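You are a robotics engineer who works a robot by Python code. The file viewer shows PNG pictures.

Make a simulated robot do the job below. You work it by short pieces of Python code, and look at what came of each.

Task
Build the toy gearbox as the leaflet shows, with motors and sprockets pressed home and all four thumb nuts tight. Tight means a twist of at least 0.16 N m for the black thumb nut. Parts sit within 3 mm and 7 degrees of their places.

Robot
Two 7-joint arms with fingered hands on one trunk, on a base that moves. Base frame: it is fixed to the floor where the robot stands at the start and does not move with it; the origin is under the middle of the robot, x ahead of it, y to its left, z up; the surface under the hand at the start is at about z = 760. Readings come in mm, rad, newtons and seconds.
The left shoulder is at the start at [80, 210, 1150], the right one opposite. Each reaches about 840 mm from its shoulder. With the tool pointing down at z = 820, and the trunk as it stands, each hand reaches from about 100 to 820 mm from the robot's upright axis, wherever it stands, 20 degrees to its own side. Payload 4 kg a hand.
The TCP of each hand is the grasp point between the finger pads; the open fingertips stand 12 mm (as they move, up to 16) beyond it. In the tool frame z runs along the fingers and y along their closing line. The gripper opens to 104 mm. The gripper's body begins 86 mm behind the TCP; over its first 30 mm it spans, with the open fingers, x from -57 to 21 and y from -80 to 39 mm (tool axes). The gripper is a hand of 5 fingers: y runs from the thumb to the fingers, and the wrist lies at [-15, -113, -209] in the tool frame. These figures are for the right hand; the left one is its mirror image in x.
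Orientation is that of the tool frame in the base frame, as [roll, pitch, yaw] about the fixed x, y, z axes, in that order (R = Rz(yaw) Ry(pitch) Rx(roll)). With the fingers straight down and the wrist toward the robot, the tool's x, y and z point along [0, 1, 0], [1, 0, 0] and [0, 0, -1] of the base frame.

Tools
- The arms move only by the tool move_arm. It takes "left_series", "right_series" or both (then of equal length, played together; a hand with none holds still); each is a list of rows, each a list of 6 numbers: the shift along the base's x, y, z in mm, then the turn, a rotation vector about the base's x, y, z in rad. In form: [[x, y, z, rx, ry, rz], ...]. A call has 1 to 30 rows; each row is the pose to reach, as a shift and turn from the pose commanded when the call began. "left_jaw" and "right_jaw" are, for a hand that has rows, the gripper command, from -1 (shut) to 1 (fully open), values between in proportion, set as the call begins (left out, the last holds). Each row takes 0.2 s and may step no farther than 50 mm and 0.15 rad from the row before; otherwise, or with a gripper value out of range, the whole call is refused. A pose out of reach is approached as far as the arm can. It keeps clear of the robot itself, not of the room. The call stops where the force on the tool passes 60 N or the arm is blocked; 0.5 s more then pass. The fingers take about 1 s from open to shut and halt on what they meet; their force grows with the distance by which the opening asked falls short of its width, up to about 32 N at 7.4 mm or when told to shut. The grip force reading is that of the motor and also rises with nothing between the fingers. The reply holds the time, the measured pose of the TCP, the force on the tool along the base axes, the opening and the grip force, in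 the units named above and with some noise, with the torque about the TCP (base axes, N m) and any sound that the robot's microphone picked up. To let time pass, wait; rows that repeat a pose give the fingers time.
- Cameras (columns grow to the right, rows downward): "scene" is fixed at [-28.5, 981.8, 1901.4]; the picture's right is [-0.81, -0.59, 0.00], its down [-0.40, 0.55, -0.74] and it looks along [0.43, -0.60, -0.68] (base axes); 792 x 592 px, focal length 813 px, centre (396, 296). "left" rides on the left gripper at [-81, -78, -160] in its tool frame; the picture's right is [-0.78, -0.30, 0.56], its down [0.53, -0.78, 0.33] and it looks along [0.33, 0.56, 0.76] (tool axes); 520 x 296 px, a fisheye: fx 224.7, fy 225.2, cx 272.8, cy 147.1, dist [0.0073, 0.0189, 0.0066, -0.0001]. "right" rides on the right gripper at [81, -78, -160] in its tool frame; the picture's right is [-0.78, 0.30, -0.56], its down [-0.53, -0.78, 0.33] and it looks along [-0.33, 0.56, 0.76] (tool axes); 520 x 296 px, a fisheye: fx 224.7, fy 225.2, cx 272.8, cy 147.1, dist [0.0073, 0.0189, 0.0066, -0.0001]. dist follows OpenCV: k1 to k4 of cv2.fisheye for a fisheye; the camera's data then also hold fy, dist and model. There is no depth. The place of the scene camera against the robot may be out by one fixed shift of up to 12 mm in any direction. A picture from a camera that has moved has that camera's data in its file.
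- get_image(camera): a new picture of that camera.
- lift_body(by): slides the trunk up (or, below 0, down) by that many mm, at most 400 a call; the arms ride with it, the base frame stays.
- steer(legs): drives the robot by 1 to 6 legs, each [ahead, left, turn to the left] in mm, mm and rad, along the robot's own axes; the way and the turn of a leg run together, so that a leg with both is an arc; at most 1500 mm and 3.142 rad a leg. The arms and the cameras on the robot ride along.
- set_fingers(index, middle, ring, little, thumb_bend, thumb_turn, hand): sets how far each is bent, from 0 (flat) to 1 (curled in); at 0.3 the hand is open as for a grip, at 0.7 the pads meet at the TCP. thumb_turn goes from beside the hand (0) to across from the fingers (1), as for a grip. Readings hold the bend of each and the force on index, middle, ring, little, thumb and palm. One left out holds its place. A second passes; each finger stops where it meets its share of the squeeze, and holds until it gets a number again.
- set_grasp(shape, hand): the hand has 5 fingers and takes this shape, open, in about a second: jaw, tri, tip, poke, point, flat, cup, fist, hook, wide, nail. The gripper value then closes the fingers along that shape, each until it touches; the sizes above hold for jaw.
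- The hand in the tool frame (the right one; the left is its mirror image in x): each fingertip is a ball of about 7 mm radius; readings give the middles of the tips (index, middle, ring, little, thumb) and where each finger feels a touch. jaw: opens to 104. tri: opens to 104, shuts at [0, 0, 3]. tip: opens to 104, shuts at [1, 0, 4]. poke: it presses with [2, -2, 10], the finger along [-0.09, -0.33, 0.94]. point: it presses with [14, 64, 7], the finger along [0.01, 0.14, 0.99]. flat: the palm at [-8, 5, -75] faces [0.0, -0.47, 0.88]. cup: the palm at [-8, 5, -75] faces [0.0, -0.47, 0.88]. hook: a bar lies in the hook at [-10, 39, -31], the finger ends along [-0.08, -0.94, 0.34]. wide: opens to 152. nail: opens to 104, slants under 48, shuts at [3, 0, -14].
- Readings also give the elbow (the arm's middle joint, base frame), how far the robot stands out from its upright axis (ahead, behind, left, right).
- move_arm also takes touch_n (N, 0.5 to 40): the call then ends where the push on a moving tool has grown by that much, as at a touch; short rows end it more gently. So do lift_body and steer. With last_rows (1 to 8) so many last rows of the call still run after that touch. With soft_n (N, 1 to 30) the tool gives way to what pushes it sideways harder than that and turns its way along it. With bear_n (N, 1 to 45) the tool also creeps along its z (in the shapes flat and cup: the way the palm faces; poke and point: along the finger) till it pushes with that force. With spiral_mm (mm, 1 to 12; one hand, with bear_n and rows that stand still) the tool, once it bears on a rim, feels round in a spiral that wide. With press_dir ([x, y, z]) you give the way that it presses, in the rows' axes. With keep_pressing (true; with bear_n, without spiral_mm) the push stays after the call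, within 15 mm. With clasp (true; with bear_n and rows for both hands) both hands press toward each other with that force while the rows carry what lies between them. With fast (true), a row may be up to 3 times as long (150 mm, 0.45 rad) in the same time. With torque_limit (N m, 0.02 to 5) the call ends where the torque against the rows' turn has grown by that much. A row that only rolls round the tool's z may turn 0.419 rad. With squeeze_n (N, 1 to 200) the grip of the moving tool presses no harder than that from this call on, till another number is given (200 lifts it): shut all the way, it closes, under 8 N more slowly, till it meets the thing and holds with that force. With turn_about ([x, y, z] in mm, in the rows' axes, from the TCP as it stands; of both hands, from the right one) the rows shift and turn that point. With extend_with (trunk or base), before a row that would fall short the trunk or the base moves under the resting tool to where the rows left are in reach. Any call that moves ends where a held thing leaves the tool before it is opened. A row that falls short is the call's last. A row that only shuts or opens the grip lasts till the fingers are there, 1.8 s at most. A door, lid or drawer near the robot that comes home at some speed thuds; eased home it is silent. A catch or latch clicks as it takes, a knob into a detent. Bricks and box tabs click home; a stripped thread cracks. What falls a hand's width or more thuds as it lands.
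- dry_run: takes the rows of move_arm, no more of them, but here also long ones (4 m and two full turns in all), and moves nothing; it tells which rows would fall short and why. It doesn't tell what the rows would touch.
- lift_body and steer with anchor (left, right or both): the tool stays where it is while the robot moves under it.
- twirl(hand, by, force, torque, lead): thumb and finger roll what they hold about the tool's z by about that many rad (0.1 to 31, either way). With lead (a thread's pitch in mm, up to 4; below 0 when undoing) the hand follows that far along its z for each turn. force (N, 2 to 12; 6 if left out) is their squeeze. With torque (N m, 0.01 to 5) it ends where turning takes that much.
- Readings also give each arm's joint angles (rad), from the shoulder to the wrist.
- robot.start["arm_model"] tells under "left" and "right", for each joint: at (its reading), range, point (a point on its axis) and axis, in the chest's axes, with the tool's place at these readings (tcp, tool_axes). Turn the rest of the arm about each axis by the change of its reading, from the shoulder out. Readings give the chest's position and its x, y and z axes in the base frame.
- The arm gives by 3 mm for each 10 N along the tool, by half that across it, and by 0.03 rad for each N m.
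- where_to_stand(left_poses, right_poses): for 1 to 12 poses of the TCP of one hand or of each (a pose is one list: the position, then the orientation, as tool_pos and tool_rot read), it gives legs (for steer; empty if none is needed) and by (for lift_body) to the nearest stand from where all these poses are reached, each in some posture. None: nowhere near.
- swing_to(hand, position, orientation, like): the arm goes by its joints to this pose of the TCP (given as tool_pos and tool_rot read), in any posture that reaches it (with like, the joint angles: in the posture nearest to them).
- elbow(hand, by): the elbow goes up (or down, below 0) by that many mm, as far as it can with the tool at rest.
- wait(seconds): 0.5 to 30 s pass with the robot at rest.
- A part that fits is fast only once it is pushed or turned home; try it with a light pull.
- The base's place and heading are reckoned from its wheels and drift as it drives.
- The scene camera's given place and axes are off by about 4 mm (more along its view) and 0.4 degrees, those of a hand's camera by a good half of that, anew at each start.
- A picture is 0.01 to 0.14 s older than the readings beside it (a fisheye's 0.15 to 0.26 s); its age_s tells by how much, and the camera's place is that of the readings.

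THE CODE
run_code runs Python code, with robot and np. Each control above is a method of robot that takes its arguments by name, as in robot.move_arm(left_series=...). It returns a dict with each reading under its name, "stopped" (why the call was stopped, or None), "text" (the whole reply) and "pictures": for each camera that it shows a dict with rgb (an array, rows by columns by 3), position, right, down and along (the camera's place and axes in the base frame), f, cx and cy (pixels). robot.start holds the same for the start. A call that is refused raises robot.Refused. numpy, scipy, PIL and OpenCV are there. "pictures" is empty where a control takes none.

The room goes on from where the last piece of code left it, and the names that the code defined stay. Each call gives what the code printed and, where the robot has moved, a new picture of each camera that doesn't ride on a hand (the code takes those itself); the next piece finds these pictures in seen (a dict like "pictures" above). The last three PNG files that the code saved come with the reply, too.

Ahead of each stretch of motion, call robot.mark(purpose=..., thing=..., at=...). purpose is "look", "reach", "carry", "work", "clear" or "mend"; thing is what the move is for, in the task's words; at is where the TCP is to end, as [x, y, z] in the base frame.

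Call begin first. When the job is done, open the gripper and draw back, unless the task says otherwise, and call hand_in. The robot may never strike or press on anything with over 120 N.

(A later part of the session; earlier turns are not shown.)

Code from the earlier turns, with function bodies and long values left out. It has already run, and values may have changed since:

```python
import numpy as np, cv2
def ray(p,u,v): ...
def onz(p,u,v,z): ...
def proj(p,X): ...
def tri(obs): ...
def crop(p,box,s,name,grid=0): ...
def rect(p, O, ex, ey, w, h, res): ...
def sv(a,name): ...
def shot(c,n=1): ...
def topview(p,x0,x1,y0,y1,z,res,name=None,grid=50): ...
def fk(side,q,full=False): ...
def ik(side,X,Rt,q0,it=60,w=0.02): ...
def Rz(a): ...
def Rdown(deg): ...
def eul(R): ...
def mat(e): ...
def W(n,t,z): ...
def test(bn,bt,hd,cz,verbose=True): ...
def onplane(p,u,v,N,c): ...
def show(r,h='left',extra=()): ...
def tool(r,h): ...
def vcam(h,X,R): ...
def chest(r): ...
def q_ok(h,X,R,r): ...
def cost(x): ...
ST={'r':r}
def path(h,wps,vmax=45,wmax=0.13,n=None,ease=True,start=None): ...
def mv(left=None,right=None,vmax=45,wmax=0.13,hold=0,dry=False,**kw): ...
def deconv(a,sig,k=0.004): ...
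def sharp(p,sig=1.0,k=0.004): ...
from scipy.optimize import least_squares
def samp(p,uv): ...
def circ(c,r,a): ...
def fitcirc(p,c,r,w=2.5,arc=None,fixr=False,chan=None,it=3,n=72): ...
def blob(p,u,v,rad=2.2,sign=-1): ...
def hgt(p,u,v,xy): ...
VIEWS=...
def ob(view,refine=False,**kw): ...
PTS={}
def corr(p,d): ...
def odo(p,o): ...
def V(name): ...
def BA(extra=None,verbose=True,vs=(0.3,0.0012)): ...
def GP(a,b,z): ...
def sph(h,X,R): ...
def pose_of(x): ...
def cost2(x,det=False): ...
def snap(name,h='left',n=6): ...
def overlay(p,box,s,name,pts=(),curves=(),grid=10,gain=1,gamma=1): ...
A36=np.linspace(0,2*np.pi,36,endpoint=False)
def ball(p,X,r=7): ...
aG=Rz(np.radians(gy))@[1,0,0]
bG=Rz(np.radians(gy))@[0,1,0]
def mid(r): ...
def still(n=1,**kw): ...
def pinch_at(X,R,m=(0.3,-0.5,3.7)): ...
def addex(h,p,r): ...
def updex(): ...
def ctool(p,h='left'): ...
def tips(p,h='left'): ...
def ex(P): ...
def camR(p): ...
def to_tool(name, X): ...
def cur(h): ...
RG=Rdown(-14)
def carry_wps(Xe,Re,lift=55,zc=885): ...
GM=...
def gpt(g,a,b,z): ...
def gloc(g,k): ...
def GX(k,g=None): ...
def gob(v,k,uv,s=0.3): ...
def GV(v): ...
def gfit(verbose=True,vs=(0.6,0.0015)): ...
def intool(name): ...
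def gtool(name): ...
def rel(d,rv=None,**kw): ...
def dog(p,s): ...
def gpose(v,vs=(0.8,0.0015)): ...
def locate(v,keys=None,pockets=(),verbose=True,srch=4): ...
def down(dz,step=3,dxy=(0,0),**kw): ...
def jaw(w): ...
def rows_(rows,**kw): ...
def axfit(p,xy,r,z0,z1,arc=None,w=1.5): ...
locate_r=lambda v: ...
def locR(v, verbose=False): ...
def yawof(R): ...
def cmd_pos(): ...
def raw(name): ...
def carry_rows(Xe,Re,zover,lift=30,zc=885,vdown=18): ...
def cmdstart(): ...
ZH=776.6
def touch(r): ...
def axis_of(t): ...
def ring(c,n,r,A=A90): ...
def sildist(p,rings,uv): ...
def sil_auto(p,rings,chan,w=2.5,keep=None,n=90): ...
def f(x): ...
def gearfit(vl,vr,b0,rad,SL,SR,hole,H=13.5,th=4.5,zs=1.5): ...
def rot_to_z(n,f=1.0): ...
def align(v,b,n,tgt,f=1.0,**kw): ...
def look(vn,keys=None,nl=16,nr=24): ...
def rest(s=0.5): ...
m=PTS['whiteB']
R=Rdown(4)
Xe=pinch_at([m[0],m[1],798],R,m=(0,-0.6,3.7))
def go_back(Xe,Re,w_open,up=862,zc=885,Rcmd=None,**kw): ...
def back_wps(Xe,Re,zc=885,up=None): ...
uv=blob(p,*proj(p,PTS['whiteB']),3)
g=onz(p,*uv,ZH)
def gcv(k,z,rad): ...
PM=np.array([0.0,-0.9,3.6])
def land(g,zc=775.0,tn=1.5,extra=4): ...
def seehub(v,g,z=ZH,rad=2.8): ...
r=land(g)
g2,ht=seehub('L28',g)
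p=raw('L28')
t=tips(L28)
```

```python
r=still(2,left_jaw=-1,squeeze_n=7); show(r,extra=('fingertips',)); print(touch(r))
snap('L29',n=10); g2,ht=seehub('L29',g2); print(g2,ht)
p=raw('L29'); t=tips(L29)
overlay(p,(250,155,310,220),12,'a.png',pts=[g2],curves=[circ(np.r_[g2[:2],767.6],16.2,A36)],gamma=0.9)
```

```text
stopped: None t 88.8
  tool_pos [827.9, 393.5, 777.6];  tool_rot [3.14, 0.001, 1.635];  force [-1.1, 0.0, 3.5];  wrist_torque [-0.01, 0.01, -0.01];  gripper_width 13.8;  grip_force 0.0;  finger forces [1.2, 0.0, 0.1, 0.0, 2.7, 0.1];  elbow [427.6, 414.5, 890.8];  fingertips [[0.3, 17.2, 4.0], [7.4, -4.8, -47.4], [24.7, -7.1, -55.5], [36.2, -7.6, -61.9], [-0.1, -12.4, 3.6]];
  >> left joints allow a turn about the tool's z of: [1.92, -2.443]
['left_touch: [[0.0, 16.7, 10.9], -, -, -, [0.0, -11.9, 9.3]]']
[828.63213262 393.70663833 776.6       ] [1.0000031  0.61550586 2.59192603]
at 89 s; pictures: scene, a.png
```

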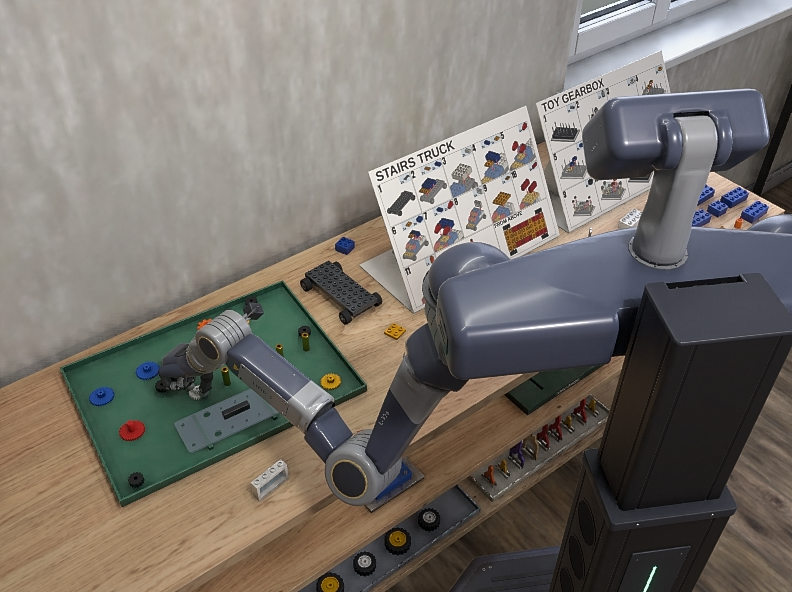

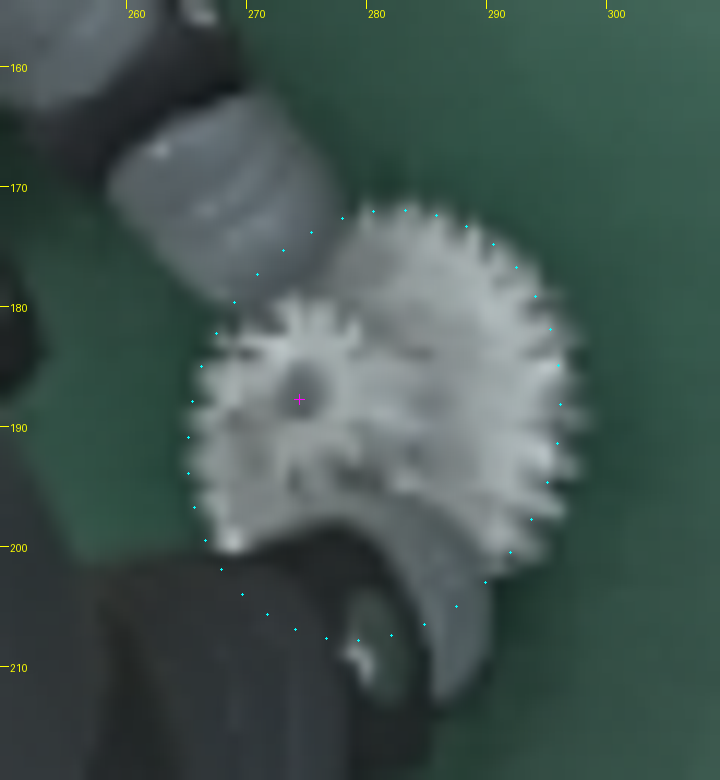

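```python
r=rest(1.0); show(r,extra=('fingertips',)); print(touch(r))
snap('L29',n=10); g2,ht=seehub('L29',g2); print(g2,ht)
p=raw('L29'); t=tips(L29)
overlay(p,(250,155,310,220),12,'a.png',pts=[g2],curves=[circ(np.r_[g2[:2],767.6],16.2,A36)],gamma=0.9)
```

```text
stopped: None t 89.8
  tool_pos [828.0, 392.8, 778.8];  tool_rot [3.137, -0.001, 1.637];  force [-0.2, -0.2, 3.3];  wrist_torque [0.0, -0.09, 0.01];  gripper_width 12.0;  grip_force 7.3;  finger forces [7.4, 0.0, 0.0, 0.1, 6.3, 0.0];  elbow [427.6, 414.5, 890.8];  fingertips [[-0.4, 18.1, 4.4], [8.4, -3.8, -52.0], [24.8, -7.1, -61.7], [35.3, -7.2, -66.0], [-0.1, -8.9, 3.1]];
['left_touch: [[1.5, 18.2, 10.9], -, -, -, [2.9, -10.5, 11.0]]']
[824.50401285 395.7122923  776.6       ] [ 2.51028985 -4.87231064  2.66408572]
at 90 s; pictures: scene, a.png
```

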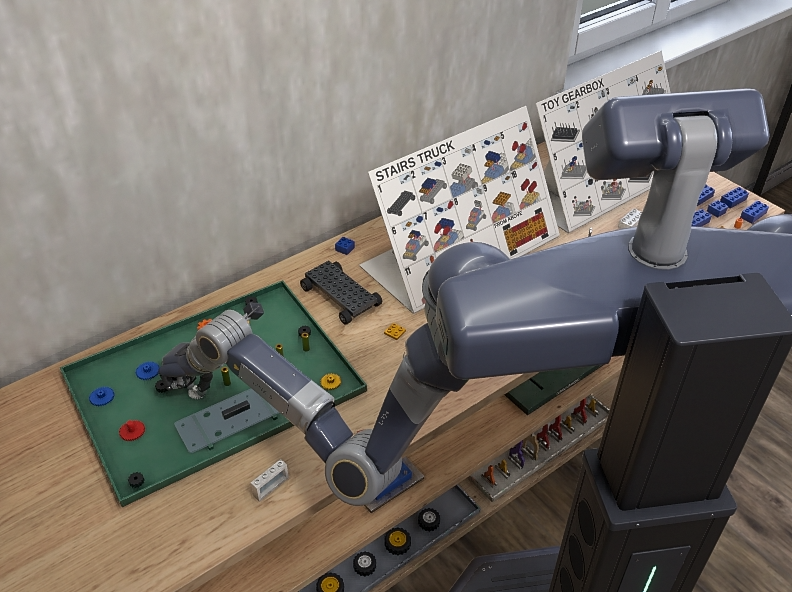

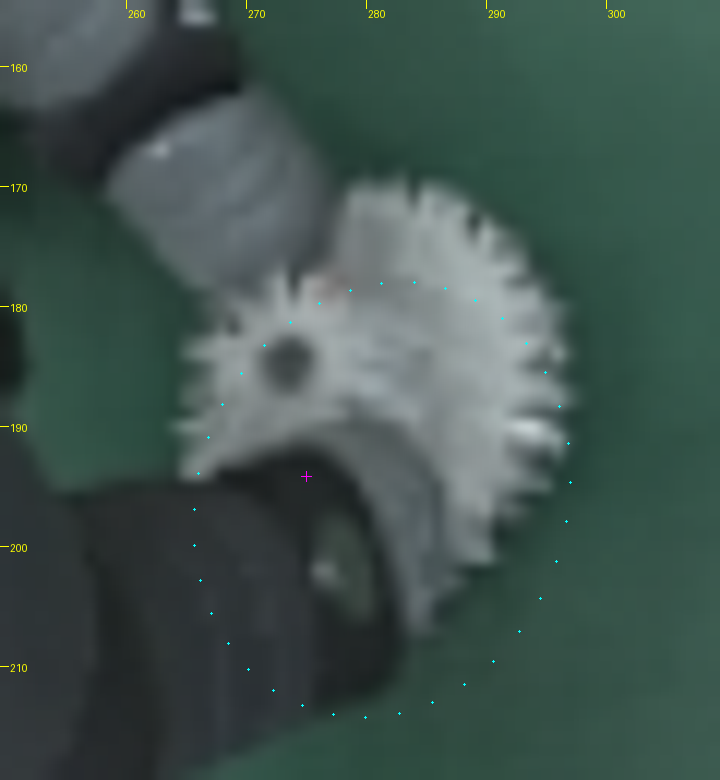

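```python
g2,ht=seehub('L29',onz(p,273.5,184.7,ZH),rad=2.6); HG=ht+[0,0,12.3]; print(ht,HG)
robot.mark(purpose='carry',thing='second white gear to its near pin',at=[407,-253,815])
Xe=GX('pinwN')+[0,0,6]-RG@HG
rows=carry_rows(Xe,RG,872,lift=45); rows=np.vstack([[0,0,8,0,0,0],rows]); print(len(rows),rows[:4,:3].round()); print(robot.dry_run(left_series=rows.tolist())['text'][:22])
r=rows_(rows); r=rest(); show(r,extra=('fingertips',))
KN=['scrNL','scrNR','postNR','postFR','pinyN','pinbN','pinrN','pinrF']
T,R=look('30',KN); b=T+R@HG; print(b-GX('pinwN'),R[:,2])
cv=[circ(b,16.2,A36),circ(b+[0,0,3],16.2,A36)]
overlay(GV('L30'),(255,160,310,215),16,'a.png',curves=cv,pts=[b+[0,0,12]],grid=5)
overlay(sharp(GV('R30'),1.0,0.004),(57,80,107,125),18,'b.png',curves=cv,pts=[GX('pinwN')],grid=5)
```

```text
[0.93490725 3.60549986 2.70572935] [ 0.93490725  3.60549986 15.00572935]
23 [[  0.   0.   8.]
 [  0.   0.  25.]
 [ -7. -12.  65.]
 [-29. -47.  83.]]
every row is in reach

stopped: None t 96.2
  tool_pos [405.5, -255.9, 853.4];  tool_rot [-3.134, 0.004, 1.329];  force [0.4, -0.4, -0.3];  wrist_torque [-0.01, -0.01, 0.0];  gripper_width 15.1;  grip_force 3.1;  finger forces [1.7, 0.1, 0.0, 0.1, 1.9, 0.0];  elbow [447.4, 44.2, 1016.2];  fingertips [[-0.4, 18.1, 4.4], [7.9, -3.5, -55.6], [24.8, -5.0, -61.6], [37.2, -7.1, -67.7], [-0.1, -8.9, 3.1]];
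L30 delta [-0.48  0.03  0.36] [ 0.1  0.5 -0.5] {'scrNL': [0.1, 0.0], 'scrNR': [0.1, -0.1], 'postNR': [-0.1, 0.4], 'postFR': [0.1, 0.3], 'pinyN': [-1.3, -0.4], 'pinbN': [-0.2, 0.1], 'pinrN': [-0.2, -0.1]}
[-1.74416403 -1.18008061  2.84709839] [-6.13433247e-03 -1.10867716e-04 -9.99981179e-01]
at 96 s; pictures: scene, a.png, b.png
```

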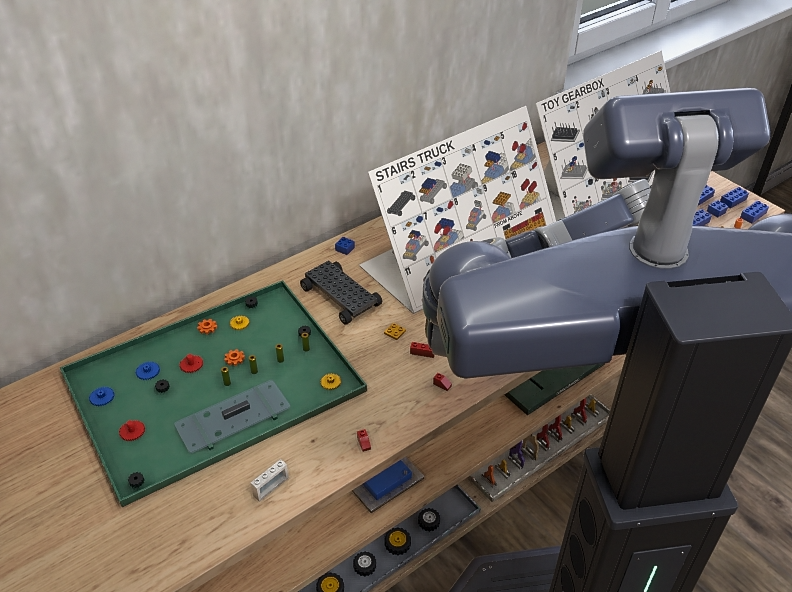

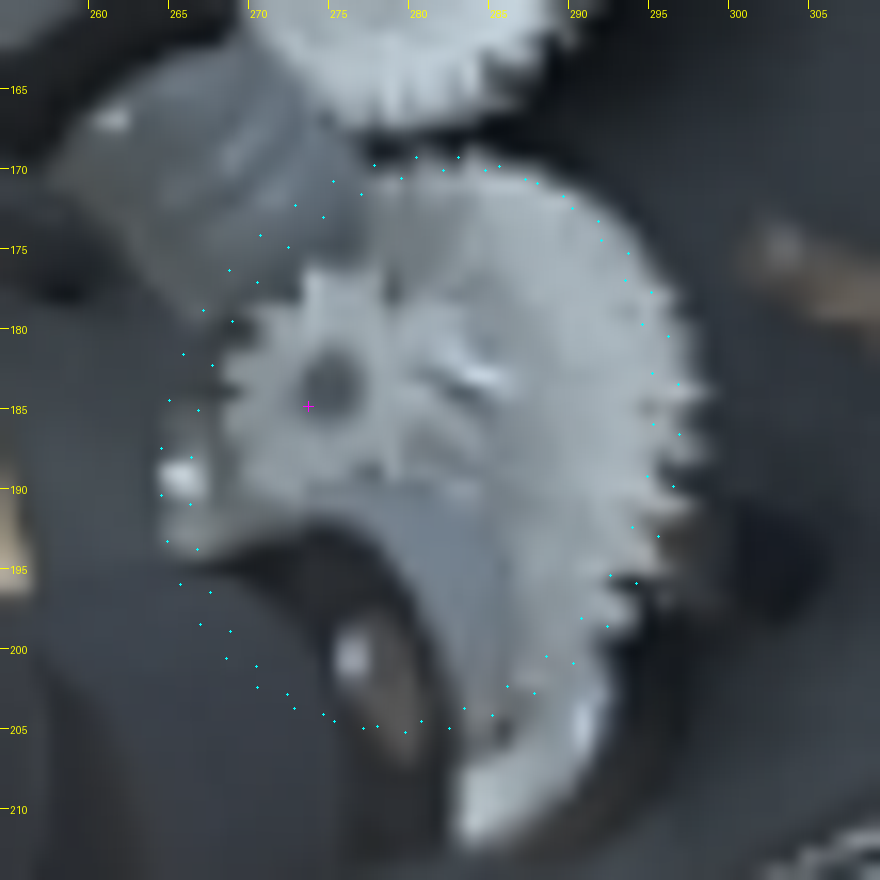

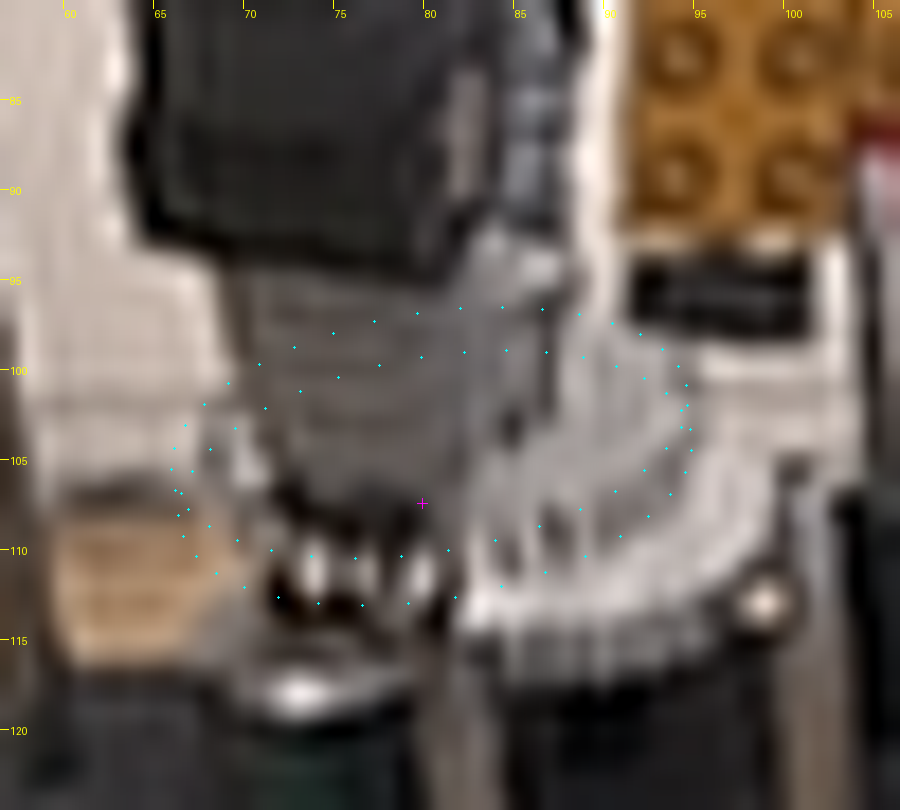

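```python
SL=np.array([(278,169.6),(283,168.8),(288,170),(292,172.3),(295,175.5),(297,178),(299,184),(298.6,187.5),(297.8,191.2),(296.3,195),(294.6,198.3),(264.5,189.3),(264.5,193)])
SR=np.array([(95.3,102),(95,105),(93,108),(89.5,110.5),(85,112.3),(80,113.2),(76.5,113.2),(73.5,112.8),(67.5,105),(68,109),(94,99)])
b1,n1,dr,sd,c=gearfit('L30','R30',b,16.2,SL,SR,np.array([275.1,183.5]),H=12,th=3.6); print(b1-GX('pinwN'),n1,dr,sd,c)
HG=R.T@(b1-T); NG=R.T@n1; print(HG,NG)
cv=[ring(b1,n1,16.2,A36),ring(b1+3.6*n1,n1,16.2,A36)]
overlay(sharp(GV('R30'),1.0,0.004),(57,80,107,125),14,'b.png',curves=cv,pts=[GX('pinwN')],grid=5)
```

```text
[-2.4062915  -1.96177044  3.06317676] [-0.00305395 -0.0672513   0.99773139] 0.13671167837657794 [0.33 0.2  0.43 2.76 2.4  0.17] 11.0
[ 0.01723884  3.14821033 14.79380342] [-0.06760165  0.00719804 -0.99768643]
at 96 s; pictures: b.png
```

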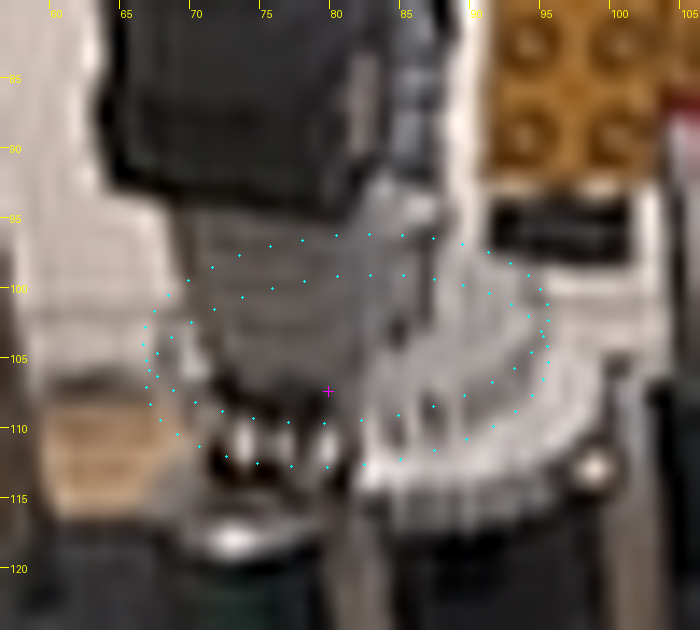

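```python
r=align('L30',b1,n1,GX('pinwN')+[0,0,2.5],f=0.6); r=rest(); show(r)
T,R=look('31',['scrNL','scrNR','postNR','postFR','pinbN','pinrN','pinrF']); b=T+R@HG; n=R@NG; print(b-GX('pinwN'),n)
p=GV('L31'); print(blob(p,275.1,183.5,2.6),proj(p,b+12*n))
cv=[ring(b,n,16.2,A36),ring(b+3.6*n,n,16.2,A36)]
overlay(sharp(GV('R31'),1.0,0.004),(57,80,107,125),14,'b.png',curves=cv,pts=[GX('pinwN')],grid=5)
```

```text
align [ 2.43  2.56 -0.6 ] [-0.04   0.002  0.   ]
stopped: None t 97.2
  tool_pos [407.5, -252.0, 851.4];  tool_rot [3.141, 0.038, 1.328];  force [0.3, -0.1, 0.1];  wrist_torque [-0.01, 0.03, 0.02];  gripper_width 15.1;  grip_force 2.8;  finger forces [1.8, 0.0, 0.0, 0.1, 1.9, 0.0];  elbow [452.0, 55.6, 1010.4];
L31 delta [ 0.67 -0.25  1.34] [ 0.6 -0.1 -0.2] {'scrNL': [0.0, -0.0], 'scrNR': [-0.1, -0.1], 'postNR': [0.1, 0.4], 'postFR': [0.1, 0.2], 'pinbN': [0.1, -0.1], 'pinrN': [-0.0, 0.0]}
[-1.05264403  0.68016143  1.69691719] [-0.00126421 -0.03110902  0.9995152 ]
(np.float64(275.1018215701207), np.float64(183.688845195498)) [275.34181144 184.20751586]
at 97 s; pictures: scene, b.png
```

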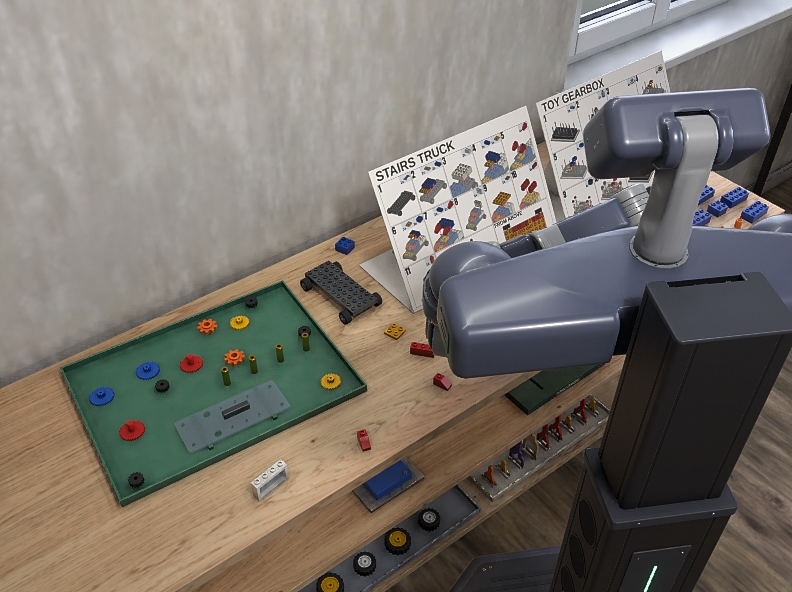

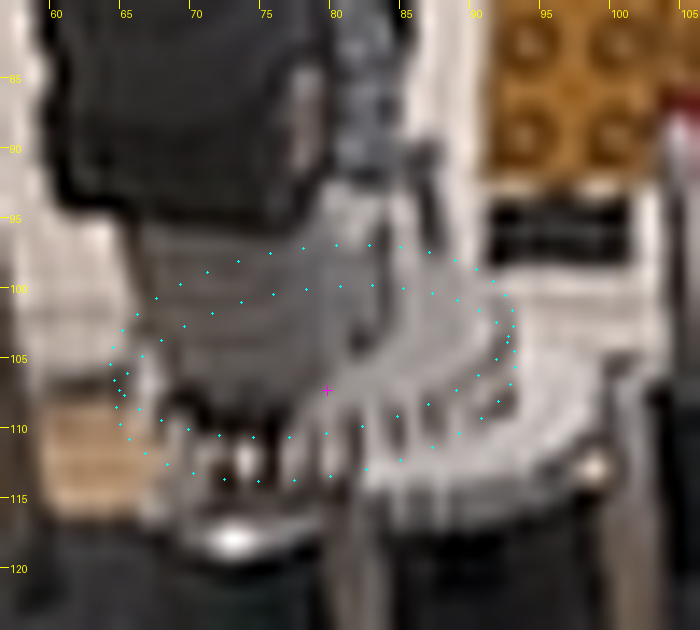

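```python
def slide(dxy,dz,tn=3.5,fine=6,first=0.3):
    zs=[first]+list(np.arange(first+1.2,min(fine,dz),1.3)); 
    while zs[-1]<dz-1e-6: zs.append(min(dz,zs[-1]+4))
    return rows_([[dxy[0],dxy[1],-z] for z in zs],touch_n=tn)
r=slide((1.0,-0.6),34.2); show(r); print(touch(r)); rest()
T,R=look('32',['scrNL','scrNR','postNR','postFR','pinbN','pinrN']); b=T+R@HG; n=R@NG; print(b-GX('pinwN'),b[2]-GM['zb'],n)
cv=[ring(b,n,16.2,A36),ring(b+3.6*n,n,16.2,A36)]
overlay(GV('L32'),(245,150,325,230),9,'a.png',curves=cv,pts=[GX('pinwN'),b+12*n],grid=5)
overlay(sharp(GV('R32'),1.0,0.004),(55,95,115,150),14,'b.png',curves=cv,pts=[GX('pinwN')],grid=5,gamma=0.8)
```

```text
stopped: None t 100.2
  tool_pos [407.2, -252.2, 817.4];  tool_rot [3.141, 0.038, 1.328];  force [-0.7, 0.4, -0.4];  wrist_torque [-0.04, 0.02, 0.01];  gripper_width 15.0;  grip_force 2.8;  finger forces [1.5, 0.1, 0.0, 0.1, 2.6, 0.0];  elbow [449.5, 59.1, 998.4];
  >> left joints allow a turn about the tool's z of: [2.967, -0.698]
['left_touch: [[-1.4, 19.8, 10.6], -, -, -, [2.2, -10.6, 9.7]]']
L32 delta [-0.48 -0.    0.18] [ 0.  -0.3  0.7] {'scrNL': [0.0, -0.0], 'scrNR': [-0.0, 0.0], 'postNR': [0.1, 0.2], 'pinbN': [-0.1, -0.2], 'pinrN': [-0.1, -0.2]}
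[  0.91927296   0.66924721 -32.10259375] 13.476970501357187 [-3.84732926e-04 -3.05190045e-02  9.99534113e-01]
at 101 s; pictures: scene, a.png, b.png
```

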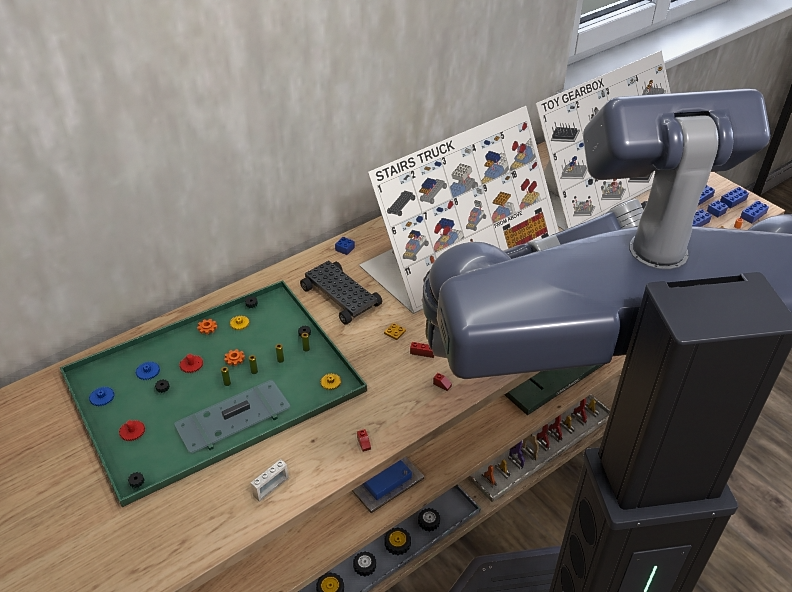

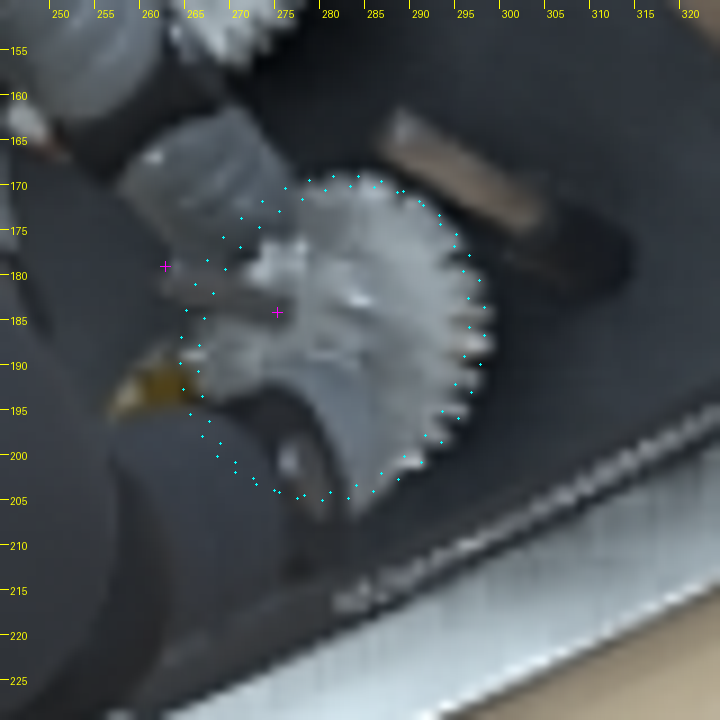

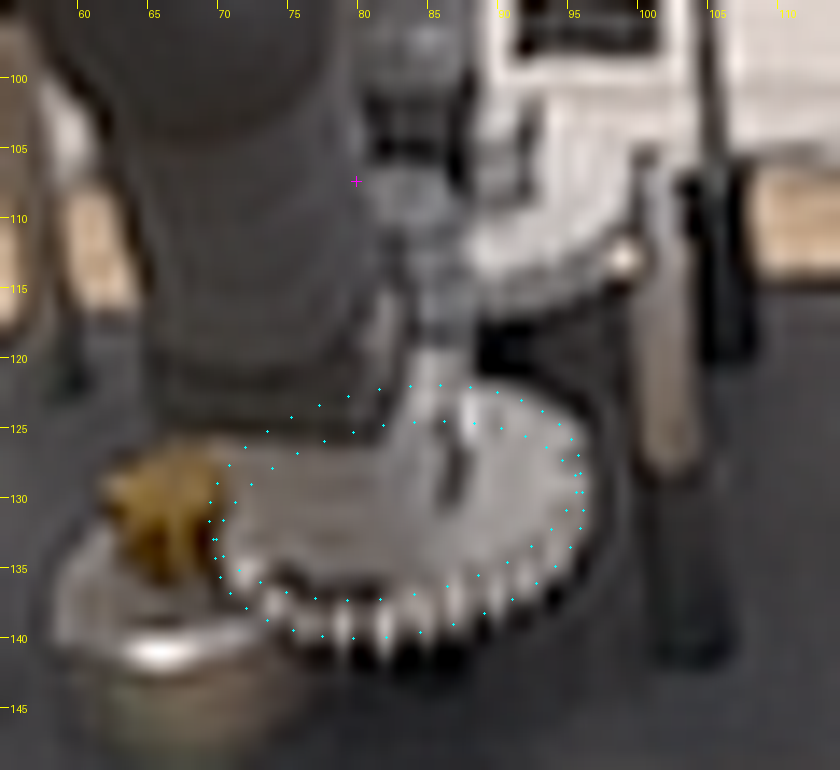

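```python
def fetch(key,name,yaw,vn,zh=798,w_open=22,wrel=22,zg=779,up=862,zc=885):
    robot.mark(purpose='clear',thing='placed part',at=[round(float(x)) for x in cur('left')[0][:2]]+[up])
    if wrel: rows_([[0,0,0]],left_jaw=jaw(wrel))
    m=PTS[key]; R=Rdown(yaw); Xe=pinch_at([m[0],m[1],zh],R,m=PM)
    robot.mark(purpose='reach',thing=name,at=[round(m[0]),round(m[1]),zg])
    r=go_back(Xe,R,w_open,up=up,zc=zc); r=rest(); show(r)
    snap('L'+vn,n=8); addex('left',VIEWS['L'+vn][0],r); updex(); snap('R'+vn,'right',24); locR('R'+vn)
fetch('yelA','first yellow gear',-14,'33')
g,ht=seehub('L33',PTS['yelA']); print(g,ht); p=raw('L33'); t=tips(L33)
overlay(p,(235,140,345,250),7,'a.png',pts=[g],curves=[ball(p,t[0]),ball(p,t[4]),circ(np.r_[g[:2],767.6],18.7,A36)])
overlay(sharp(GV('R33'),1.0,0.004),(55,85,115,150),13,'b.png',curves=gcv('pinwF',13,16.2)+gcv('pinwN',13,16.2),grid=5,gamma=0.8)
```

```text
stopped: None t 107.5
  tool_pos [649.6, 227.9, 802.9];  tool_rot [3.141, 0.004, 1.321];  force [-0.3, 0.3, 0.7];  wrist_torque [-0.03, 0.03, 0.03];  gripper_width 25.6;  grip_force 0.0;  finger forces [0.1, 0.1, 0.0, 0.0, 0.0, 0.0];  elbow [465.9, 556.7, 1079.3];
[649.00815156 230.50675014 776.6       ] [ 7.63063238e-01 -9.56438503e-03  2.60695954e+01]
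at 108 s; pictures: scene, a.png, b.png
```

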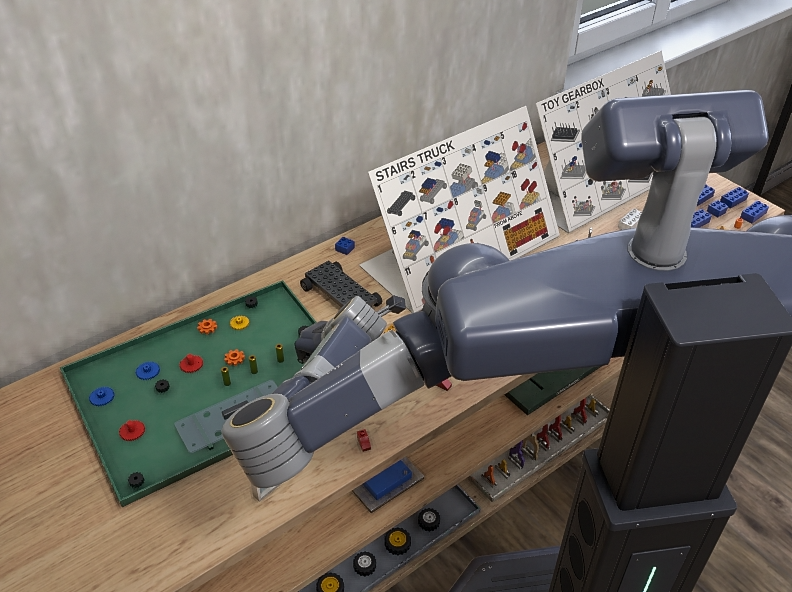

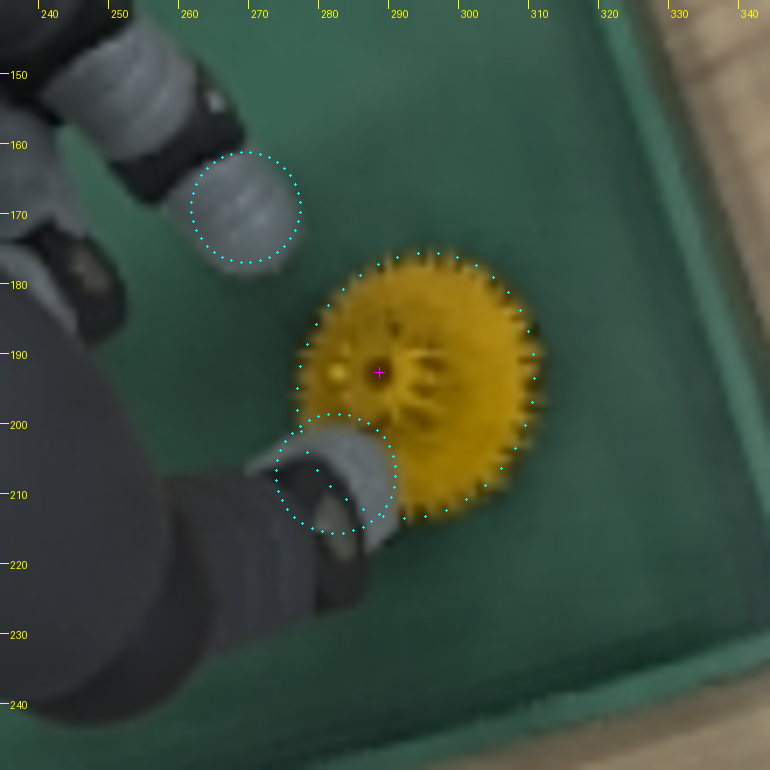

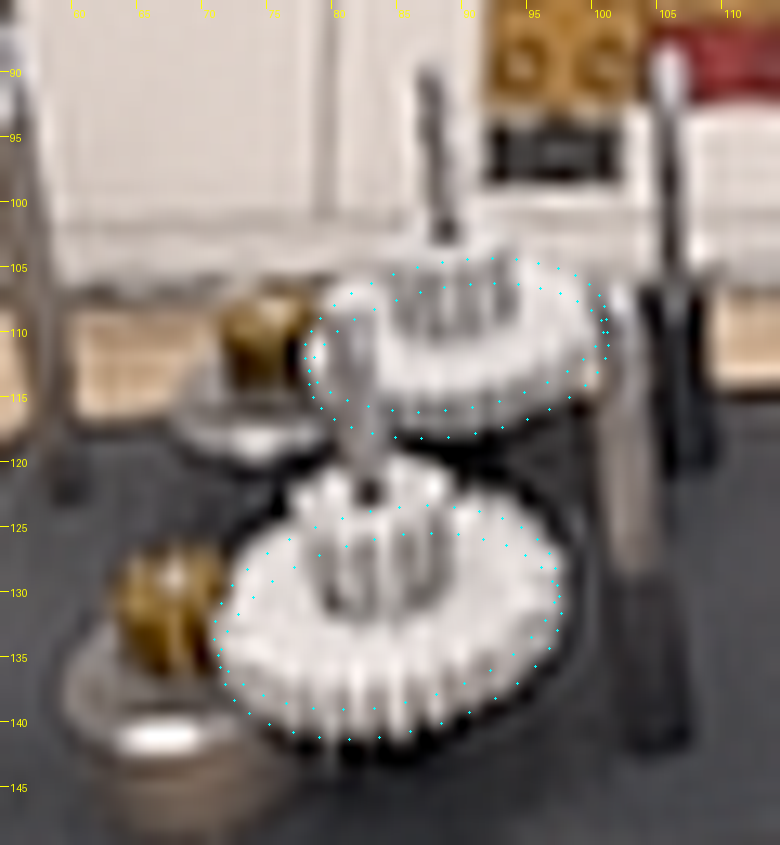

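```python
r=land(g); show(r); print(touch(r))
snap('L34',n=10); g2,ht=seehub('L34',g); print(g2,ht)
if abs(ht[0]-PM[0])<1.0:
    r=still(2,left_jaw=-1,squeeze_n=10); r=rest(); show(r,extra=('fingertips',)); print(touch(r))
    snap('L35',n=10); p=raw('L35'); X,R=ctool(L35); g2,ht=seehub('L35',X+R@np.r_[0,mid(r)[1]-0.5,ht[2]],rad=2.6); print(g2,ht)
else: p=raw('L34')
overlay(p,(250,155,310,220),12,'a.png',pts=[g2],curves=[circ(np.r_[g2[:2],767.6],18.7,A36)],gamma=0.9)
```

```text
stopped: stopped in row 8 (left hand): the force on the tool changed by as much as was asked; the commanded pose now lies on the row's line, as far along as the tool got t 109.9
  tool_pos [650.0, 229.3, 777.2];  tool_rot [3.141, 0.004, 1.321];  force [0.6, 0.4, 2.0];  wrist_torque [-0.02, 0.01, 0.0];  gripper_width 21.3;  grip_force 6.5;  finger forces [5.9, 0.0, 0.0, 0.0, 5.3, 0.1];  elbow [494.9, 543.4, 1105.7];
  >> left joints allow a turn about the tool's z of: [0.873, -1.92]
  >> stopped in row 8 (left hand): the force on the tool changed by as much as was asked; the commanded pose now lies on the row's line, as far along as the tool got
['left_touch: [[0.3, 16.6, 11.2], -, -, -, [2.4, -17.7, 10.9]]']
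[649.0878245  230.36306415 776.6       ] [ 0.34606629 -1.37862937  2.22930944]
stopped: None t 111.3
  tool_pos [649.8, 229.4, 777.2];  tool_rot [3.141, 0.004, 1.321];  force [1.2, 0.0, 1.7];  wrist_torque [0.0, 0.01, -0.03];  gripper_width 20.9;  grip_force 9.8;  finger forces [8.6, 0.1, 0.0, 0.0, 7.8, 0.1];  elbow [495.2, 544.8, 1107.5];  fingertips [[0.6, 16.6, 3.5], [7.5, -3.5, -57.5], [25.2, -4.3, -64.9], [37.6, -5.7, -71.1], [-0.2, -17.1, 3.1]];
['left_touch: [[1.3, 17.4, 10.8], -, -, -, [2.0, -18.9, 11.2]]']
[648.87473746 230.56279772 776.6       ] [ 0.49914118 -1.40621512  2.21322645]
at 111 s; pictures: scene, a.png
```

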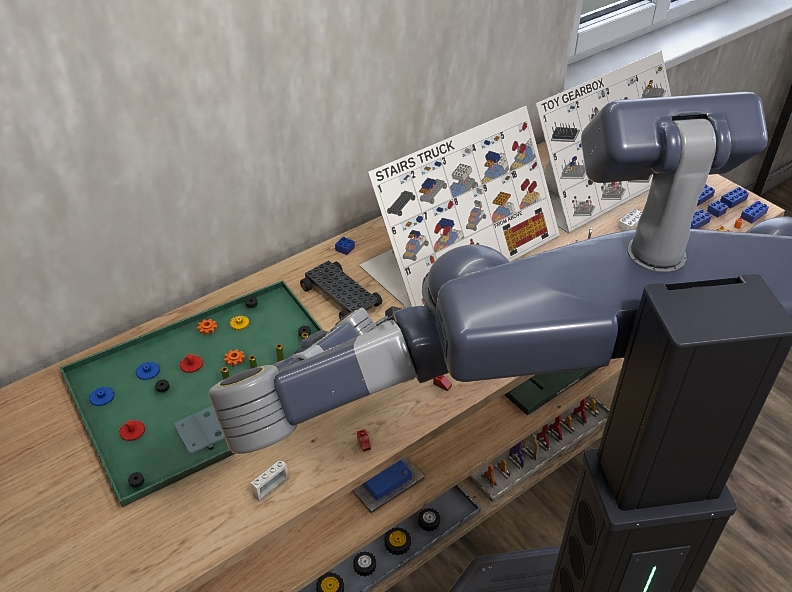

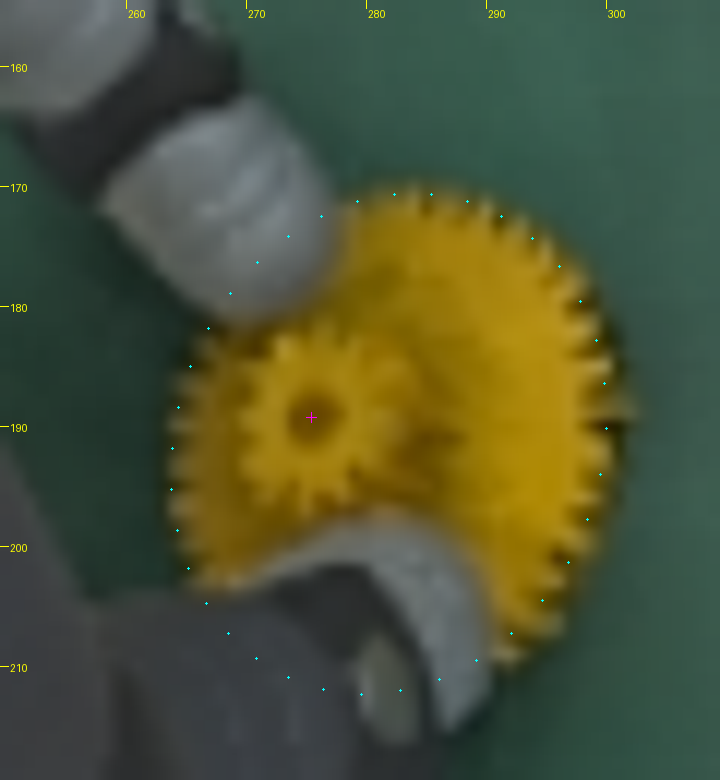

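```python
robot.mark(purpose='carry',thing='first yellow gear to its far pin',at=[454,-289,820])
r=rows_([[0,0,3],[0,0,8],[0,0,12]]); r=rest(); show(r,extra=('fingertips',)); print(touch(r))
snap('L36',n=10); p=raw('L36'); X,R=ctool(L36); g2=onz(p,*blob(p,275.3,189.2,2.6),X[2]-2.2); ht=R.T@(g2-X); print(ht)
overlay(p,(250,155,310,220),12,'a.png',pts=[g2],curves=[circ(g2-[0,0,9],18.7,A36)],gamma=0.9)
```

```text
stopped: None t 112.9
  tool_pos [649.9, 229.4, 787.9];  tool_rot [3.141, 0.004, 1.321];  force [0.6, 0.7, 1.3];  wrist_torque [0.0, 0.02, 0.0];  gripper_width 20.7;  grip_force 4.2;  finger forces [2.7, 0.0, 0.0, 0.0, 2.8, 0.0];  elbow [496.3, 548.9, 1113.5];  fingertips [[-0.5, 15.2, 3.9], [8.5, -2.0, -57.9], [25.4, -5.3, -63.4], [36.2, -6.0, -69.6], [-0.2, -17.1, 3.1]];
['left_touch: [[1.7, 16.7, 10.7], -, -, -, [1.0, -18.7, 11.3]]']
[-1.31242938 -2.05111735  2.20319318]
at 113 s; pictures: scene, a.png
```

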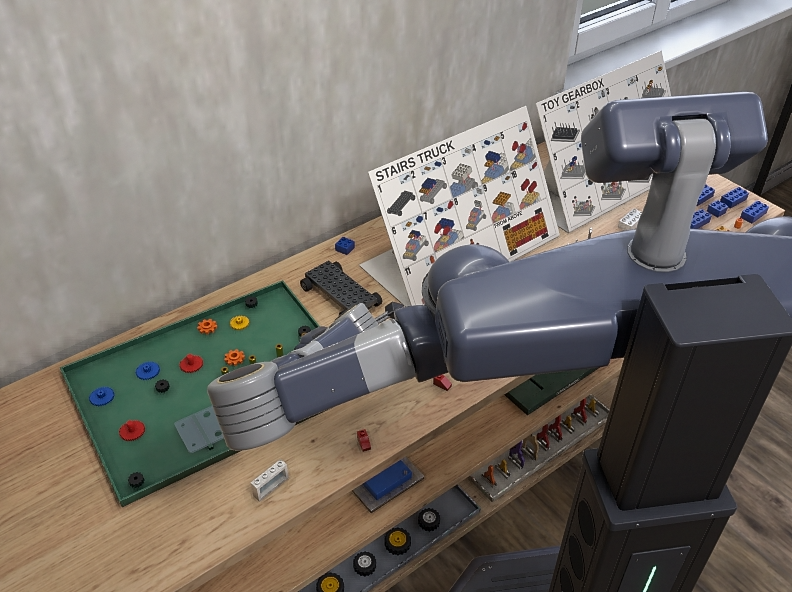

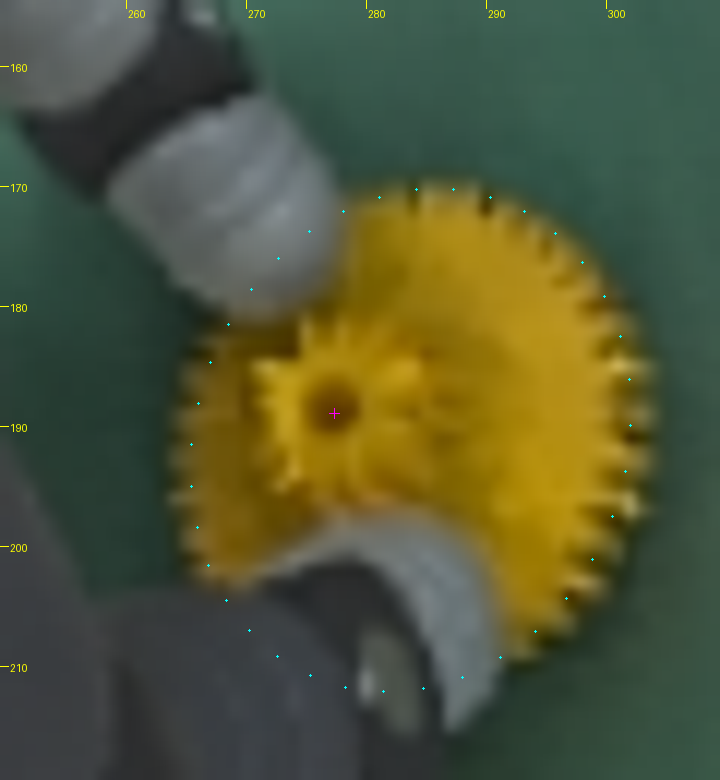

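```python
YCH=(0.5,0.5,-1)
def gearfit_t(v,rad,chan,keep,hole,b0,H=12,th=3.4,zs=0.5):
    pl=raw(v); n=np.array([0,0,1.]); b=b0.copy()
    for it in range(2):
        S_=sil_auto(pl,[ring(b,n,rad),ring(b+th*n,n,rad)],chan,keep=keep,w=3)
        def f(x):
            n=axis_of(x[3:5]/100); rg=[ring(x[:3],n,rad+x[5]),ring(x[:3]+th*n,n,rad+x[5])]
            return np.r_[sildist(pl,rg,S_)/0.35*min(1,(14/len(S_))**.5),(x[2]-b0[2])/zs,x[5]/0.3,x[3:5]/15,(proj(pl,x[:3]+H*n)-hole)/0.25]
        o=least_squares(f,np.r_[b,0,0,0],loss='soft_l1'); b=o.x[:3]; n=axis_of(o.x[3:5]/100)
    return b,n,o.x[5],S_
keepG=lambda Q:((Q[:,0]>279)&(Q[:,1]<206))|((Q[:,0]<270)&(Q[:,1]>184)&(Q[:,1]<200))
r=rest(2.0); show(r,extra=('fingertips',)); print(touch(r)); snap('L37',n=10)
for v in('L35','L36','L37'):
    p=raw(v); X,R=ctool(VIEWS[v][0]); h=np.array(blob(p,276.5,189,2.8)); b0=onz(p,*h,X[2]-2.2)-[0,0,12]
    b,n,dr,S_=gearfit_t(v,18.5,YCH,keepG,h,b0); print(v,h.round(2),(R.T@(b-X)).round(2),(R.T@n).round(3),round(dr,2),len(S_))
overlay(p,(250,155,310,220),12,'a.png',pts=[b+12*n],curves=[ring(b,n,18.5,A36),ring(b+3.4*n,n,18.5,A36)],gamma=0.9)
```

```text
stopped: None t 114.9
  tool_pos [649.9, 229.4, 787.8];  tool_rot [3.141, 0.004, 1.321];  force [-0.7, -0.1, -0.4];  wrist_torque [-0.01, -0.03, 0.03];  gripper_width 20.7;  grip_force 4.7;  finger forces [2.7, 0.0, 0.0, 0.0, 2.8, 0.0];  elbow [496.3, 548.9, 1113.5];  fingertips [[-0.5, 15.2, 3.9], [8.5, -2.0, -57.9], [25.4, -5.3, -63.4], [36.2, -6.0, -69.6], [-0.2, -17.1, 3.1]];
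['left_touch: [[1.3, 17.4, 10.6], -, -, -, [0.8, -19.7, 11.2]]']
L35 [275.47 189.33] [ 0.46 -1.26 14.29] [ 0.041  0.012 -0.999] -0.17 50
L36 [277.39 188.92] [-0.73 -1.65 14.27] [-0.041 -0.016 -0.999] -0.15 50
L37 [277.35 188.95] [-0.71 -1.6  14.27] [-0.034 -0.02  -0.999] -0.15 50
at 115 s; pictures: scene, a.png
```

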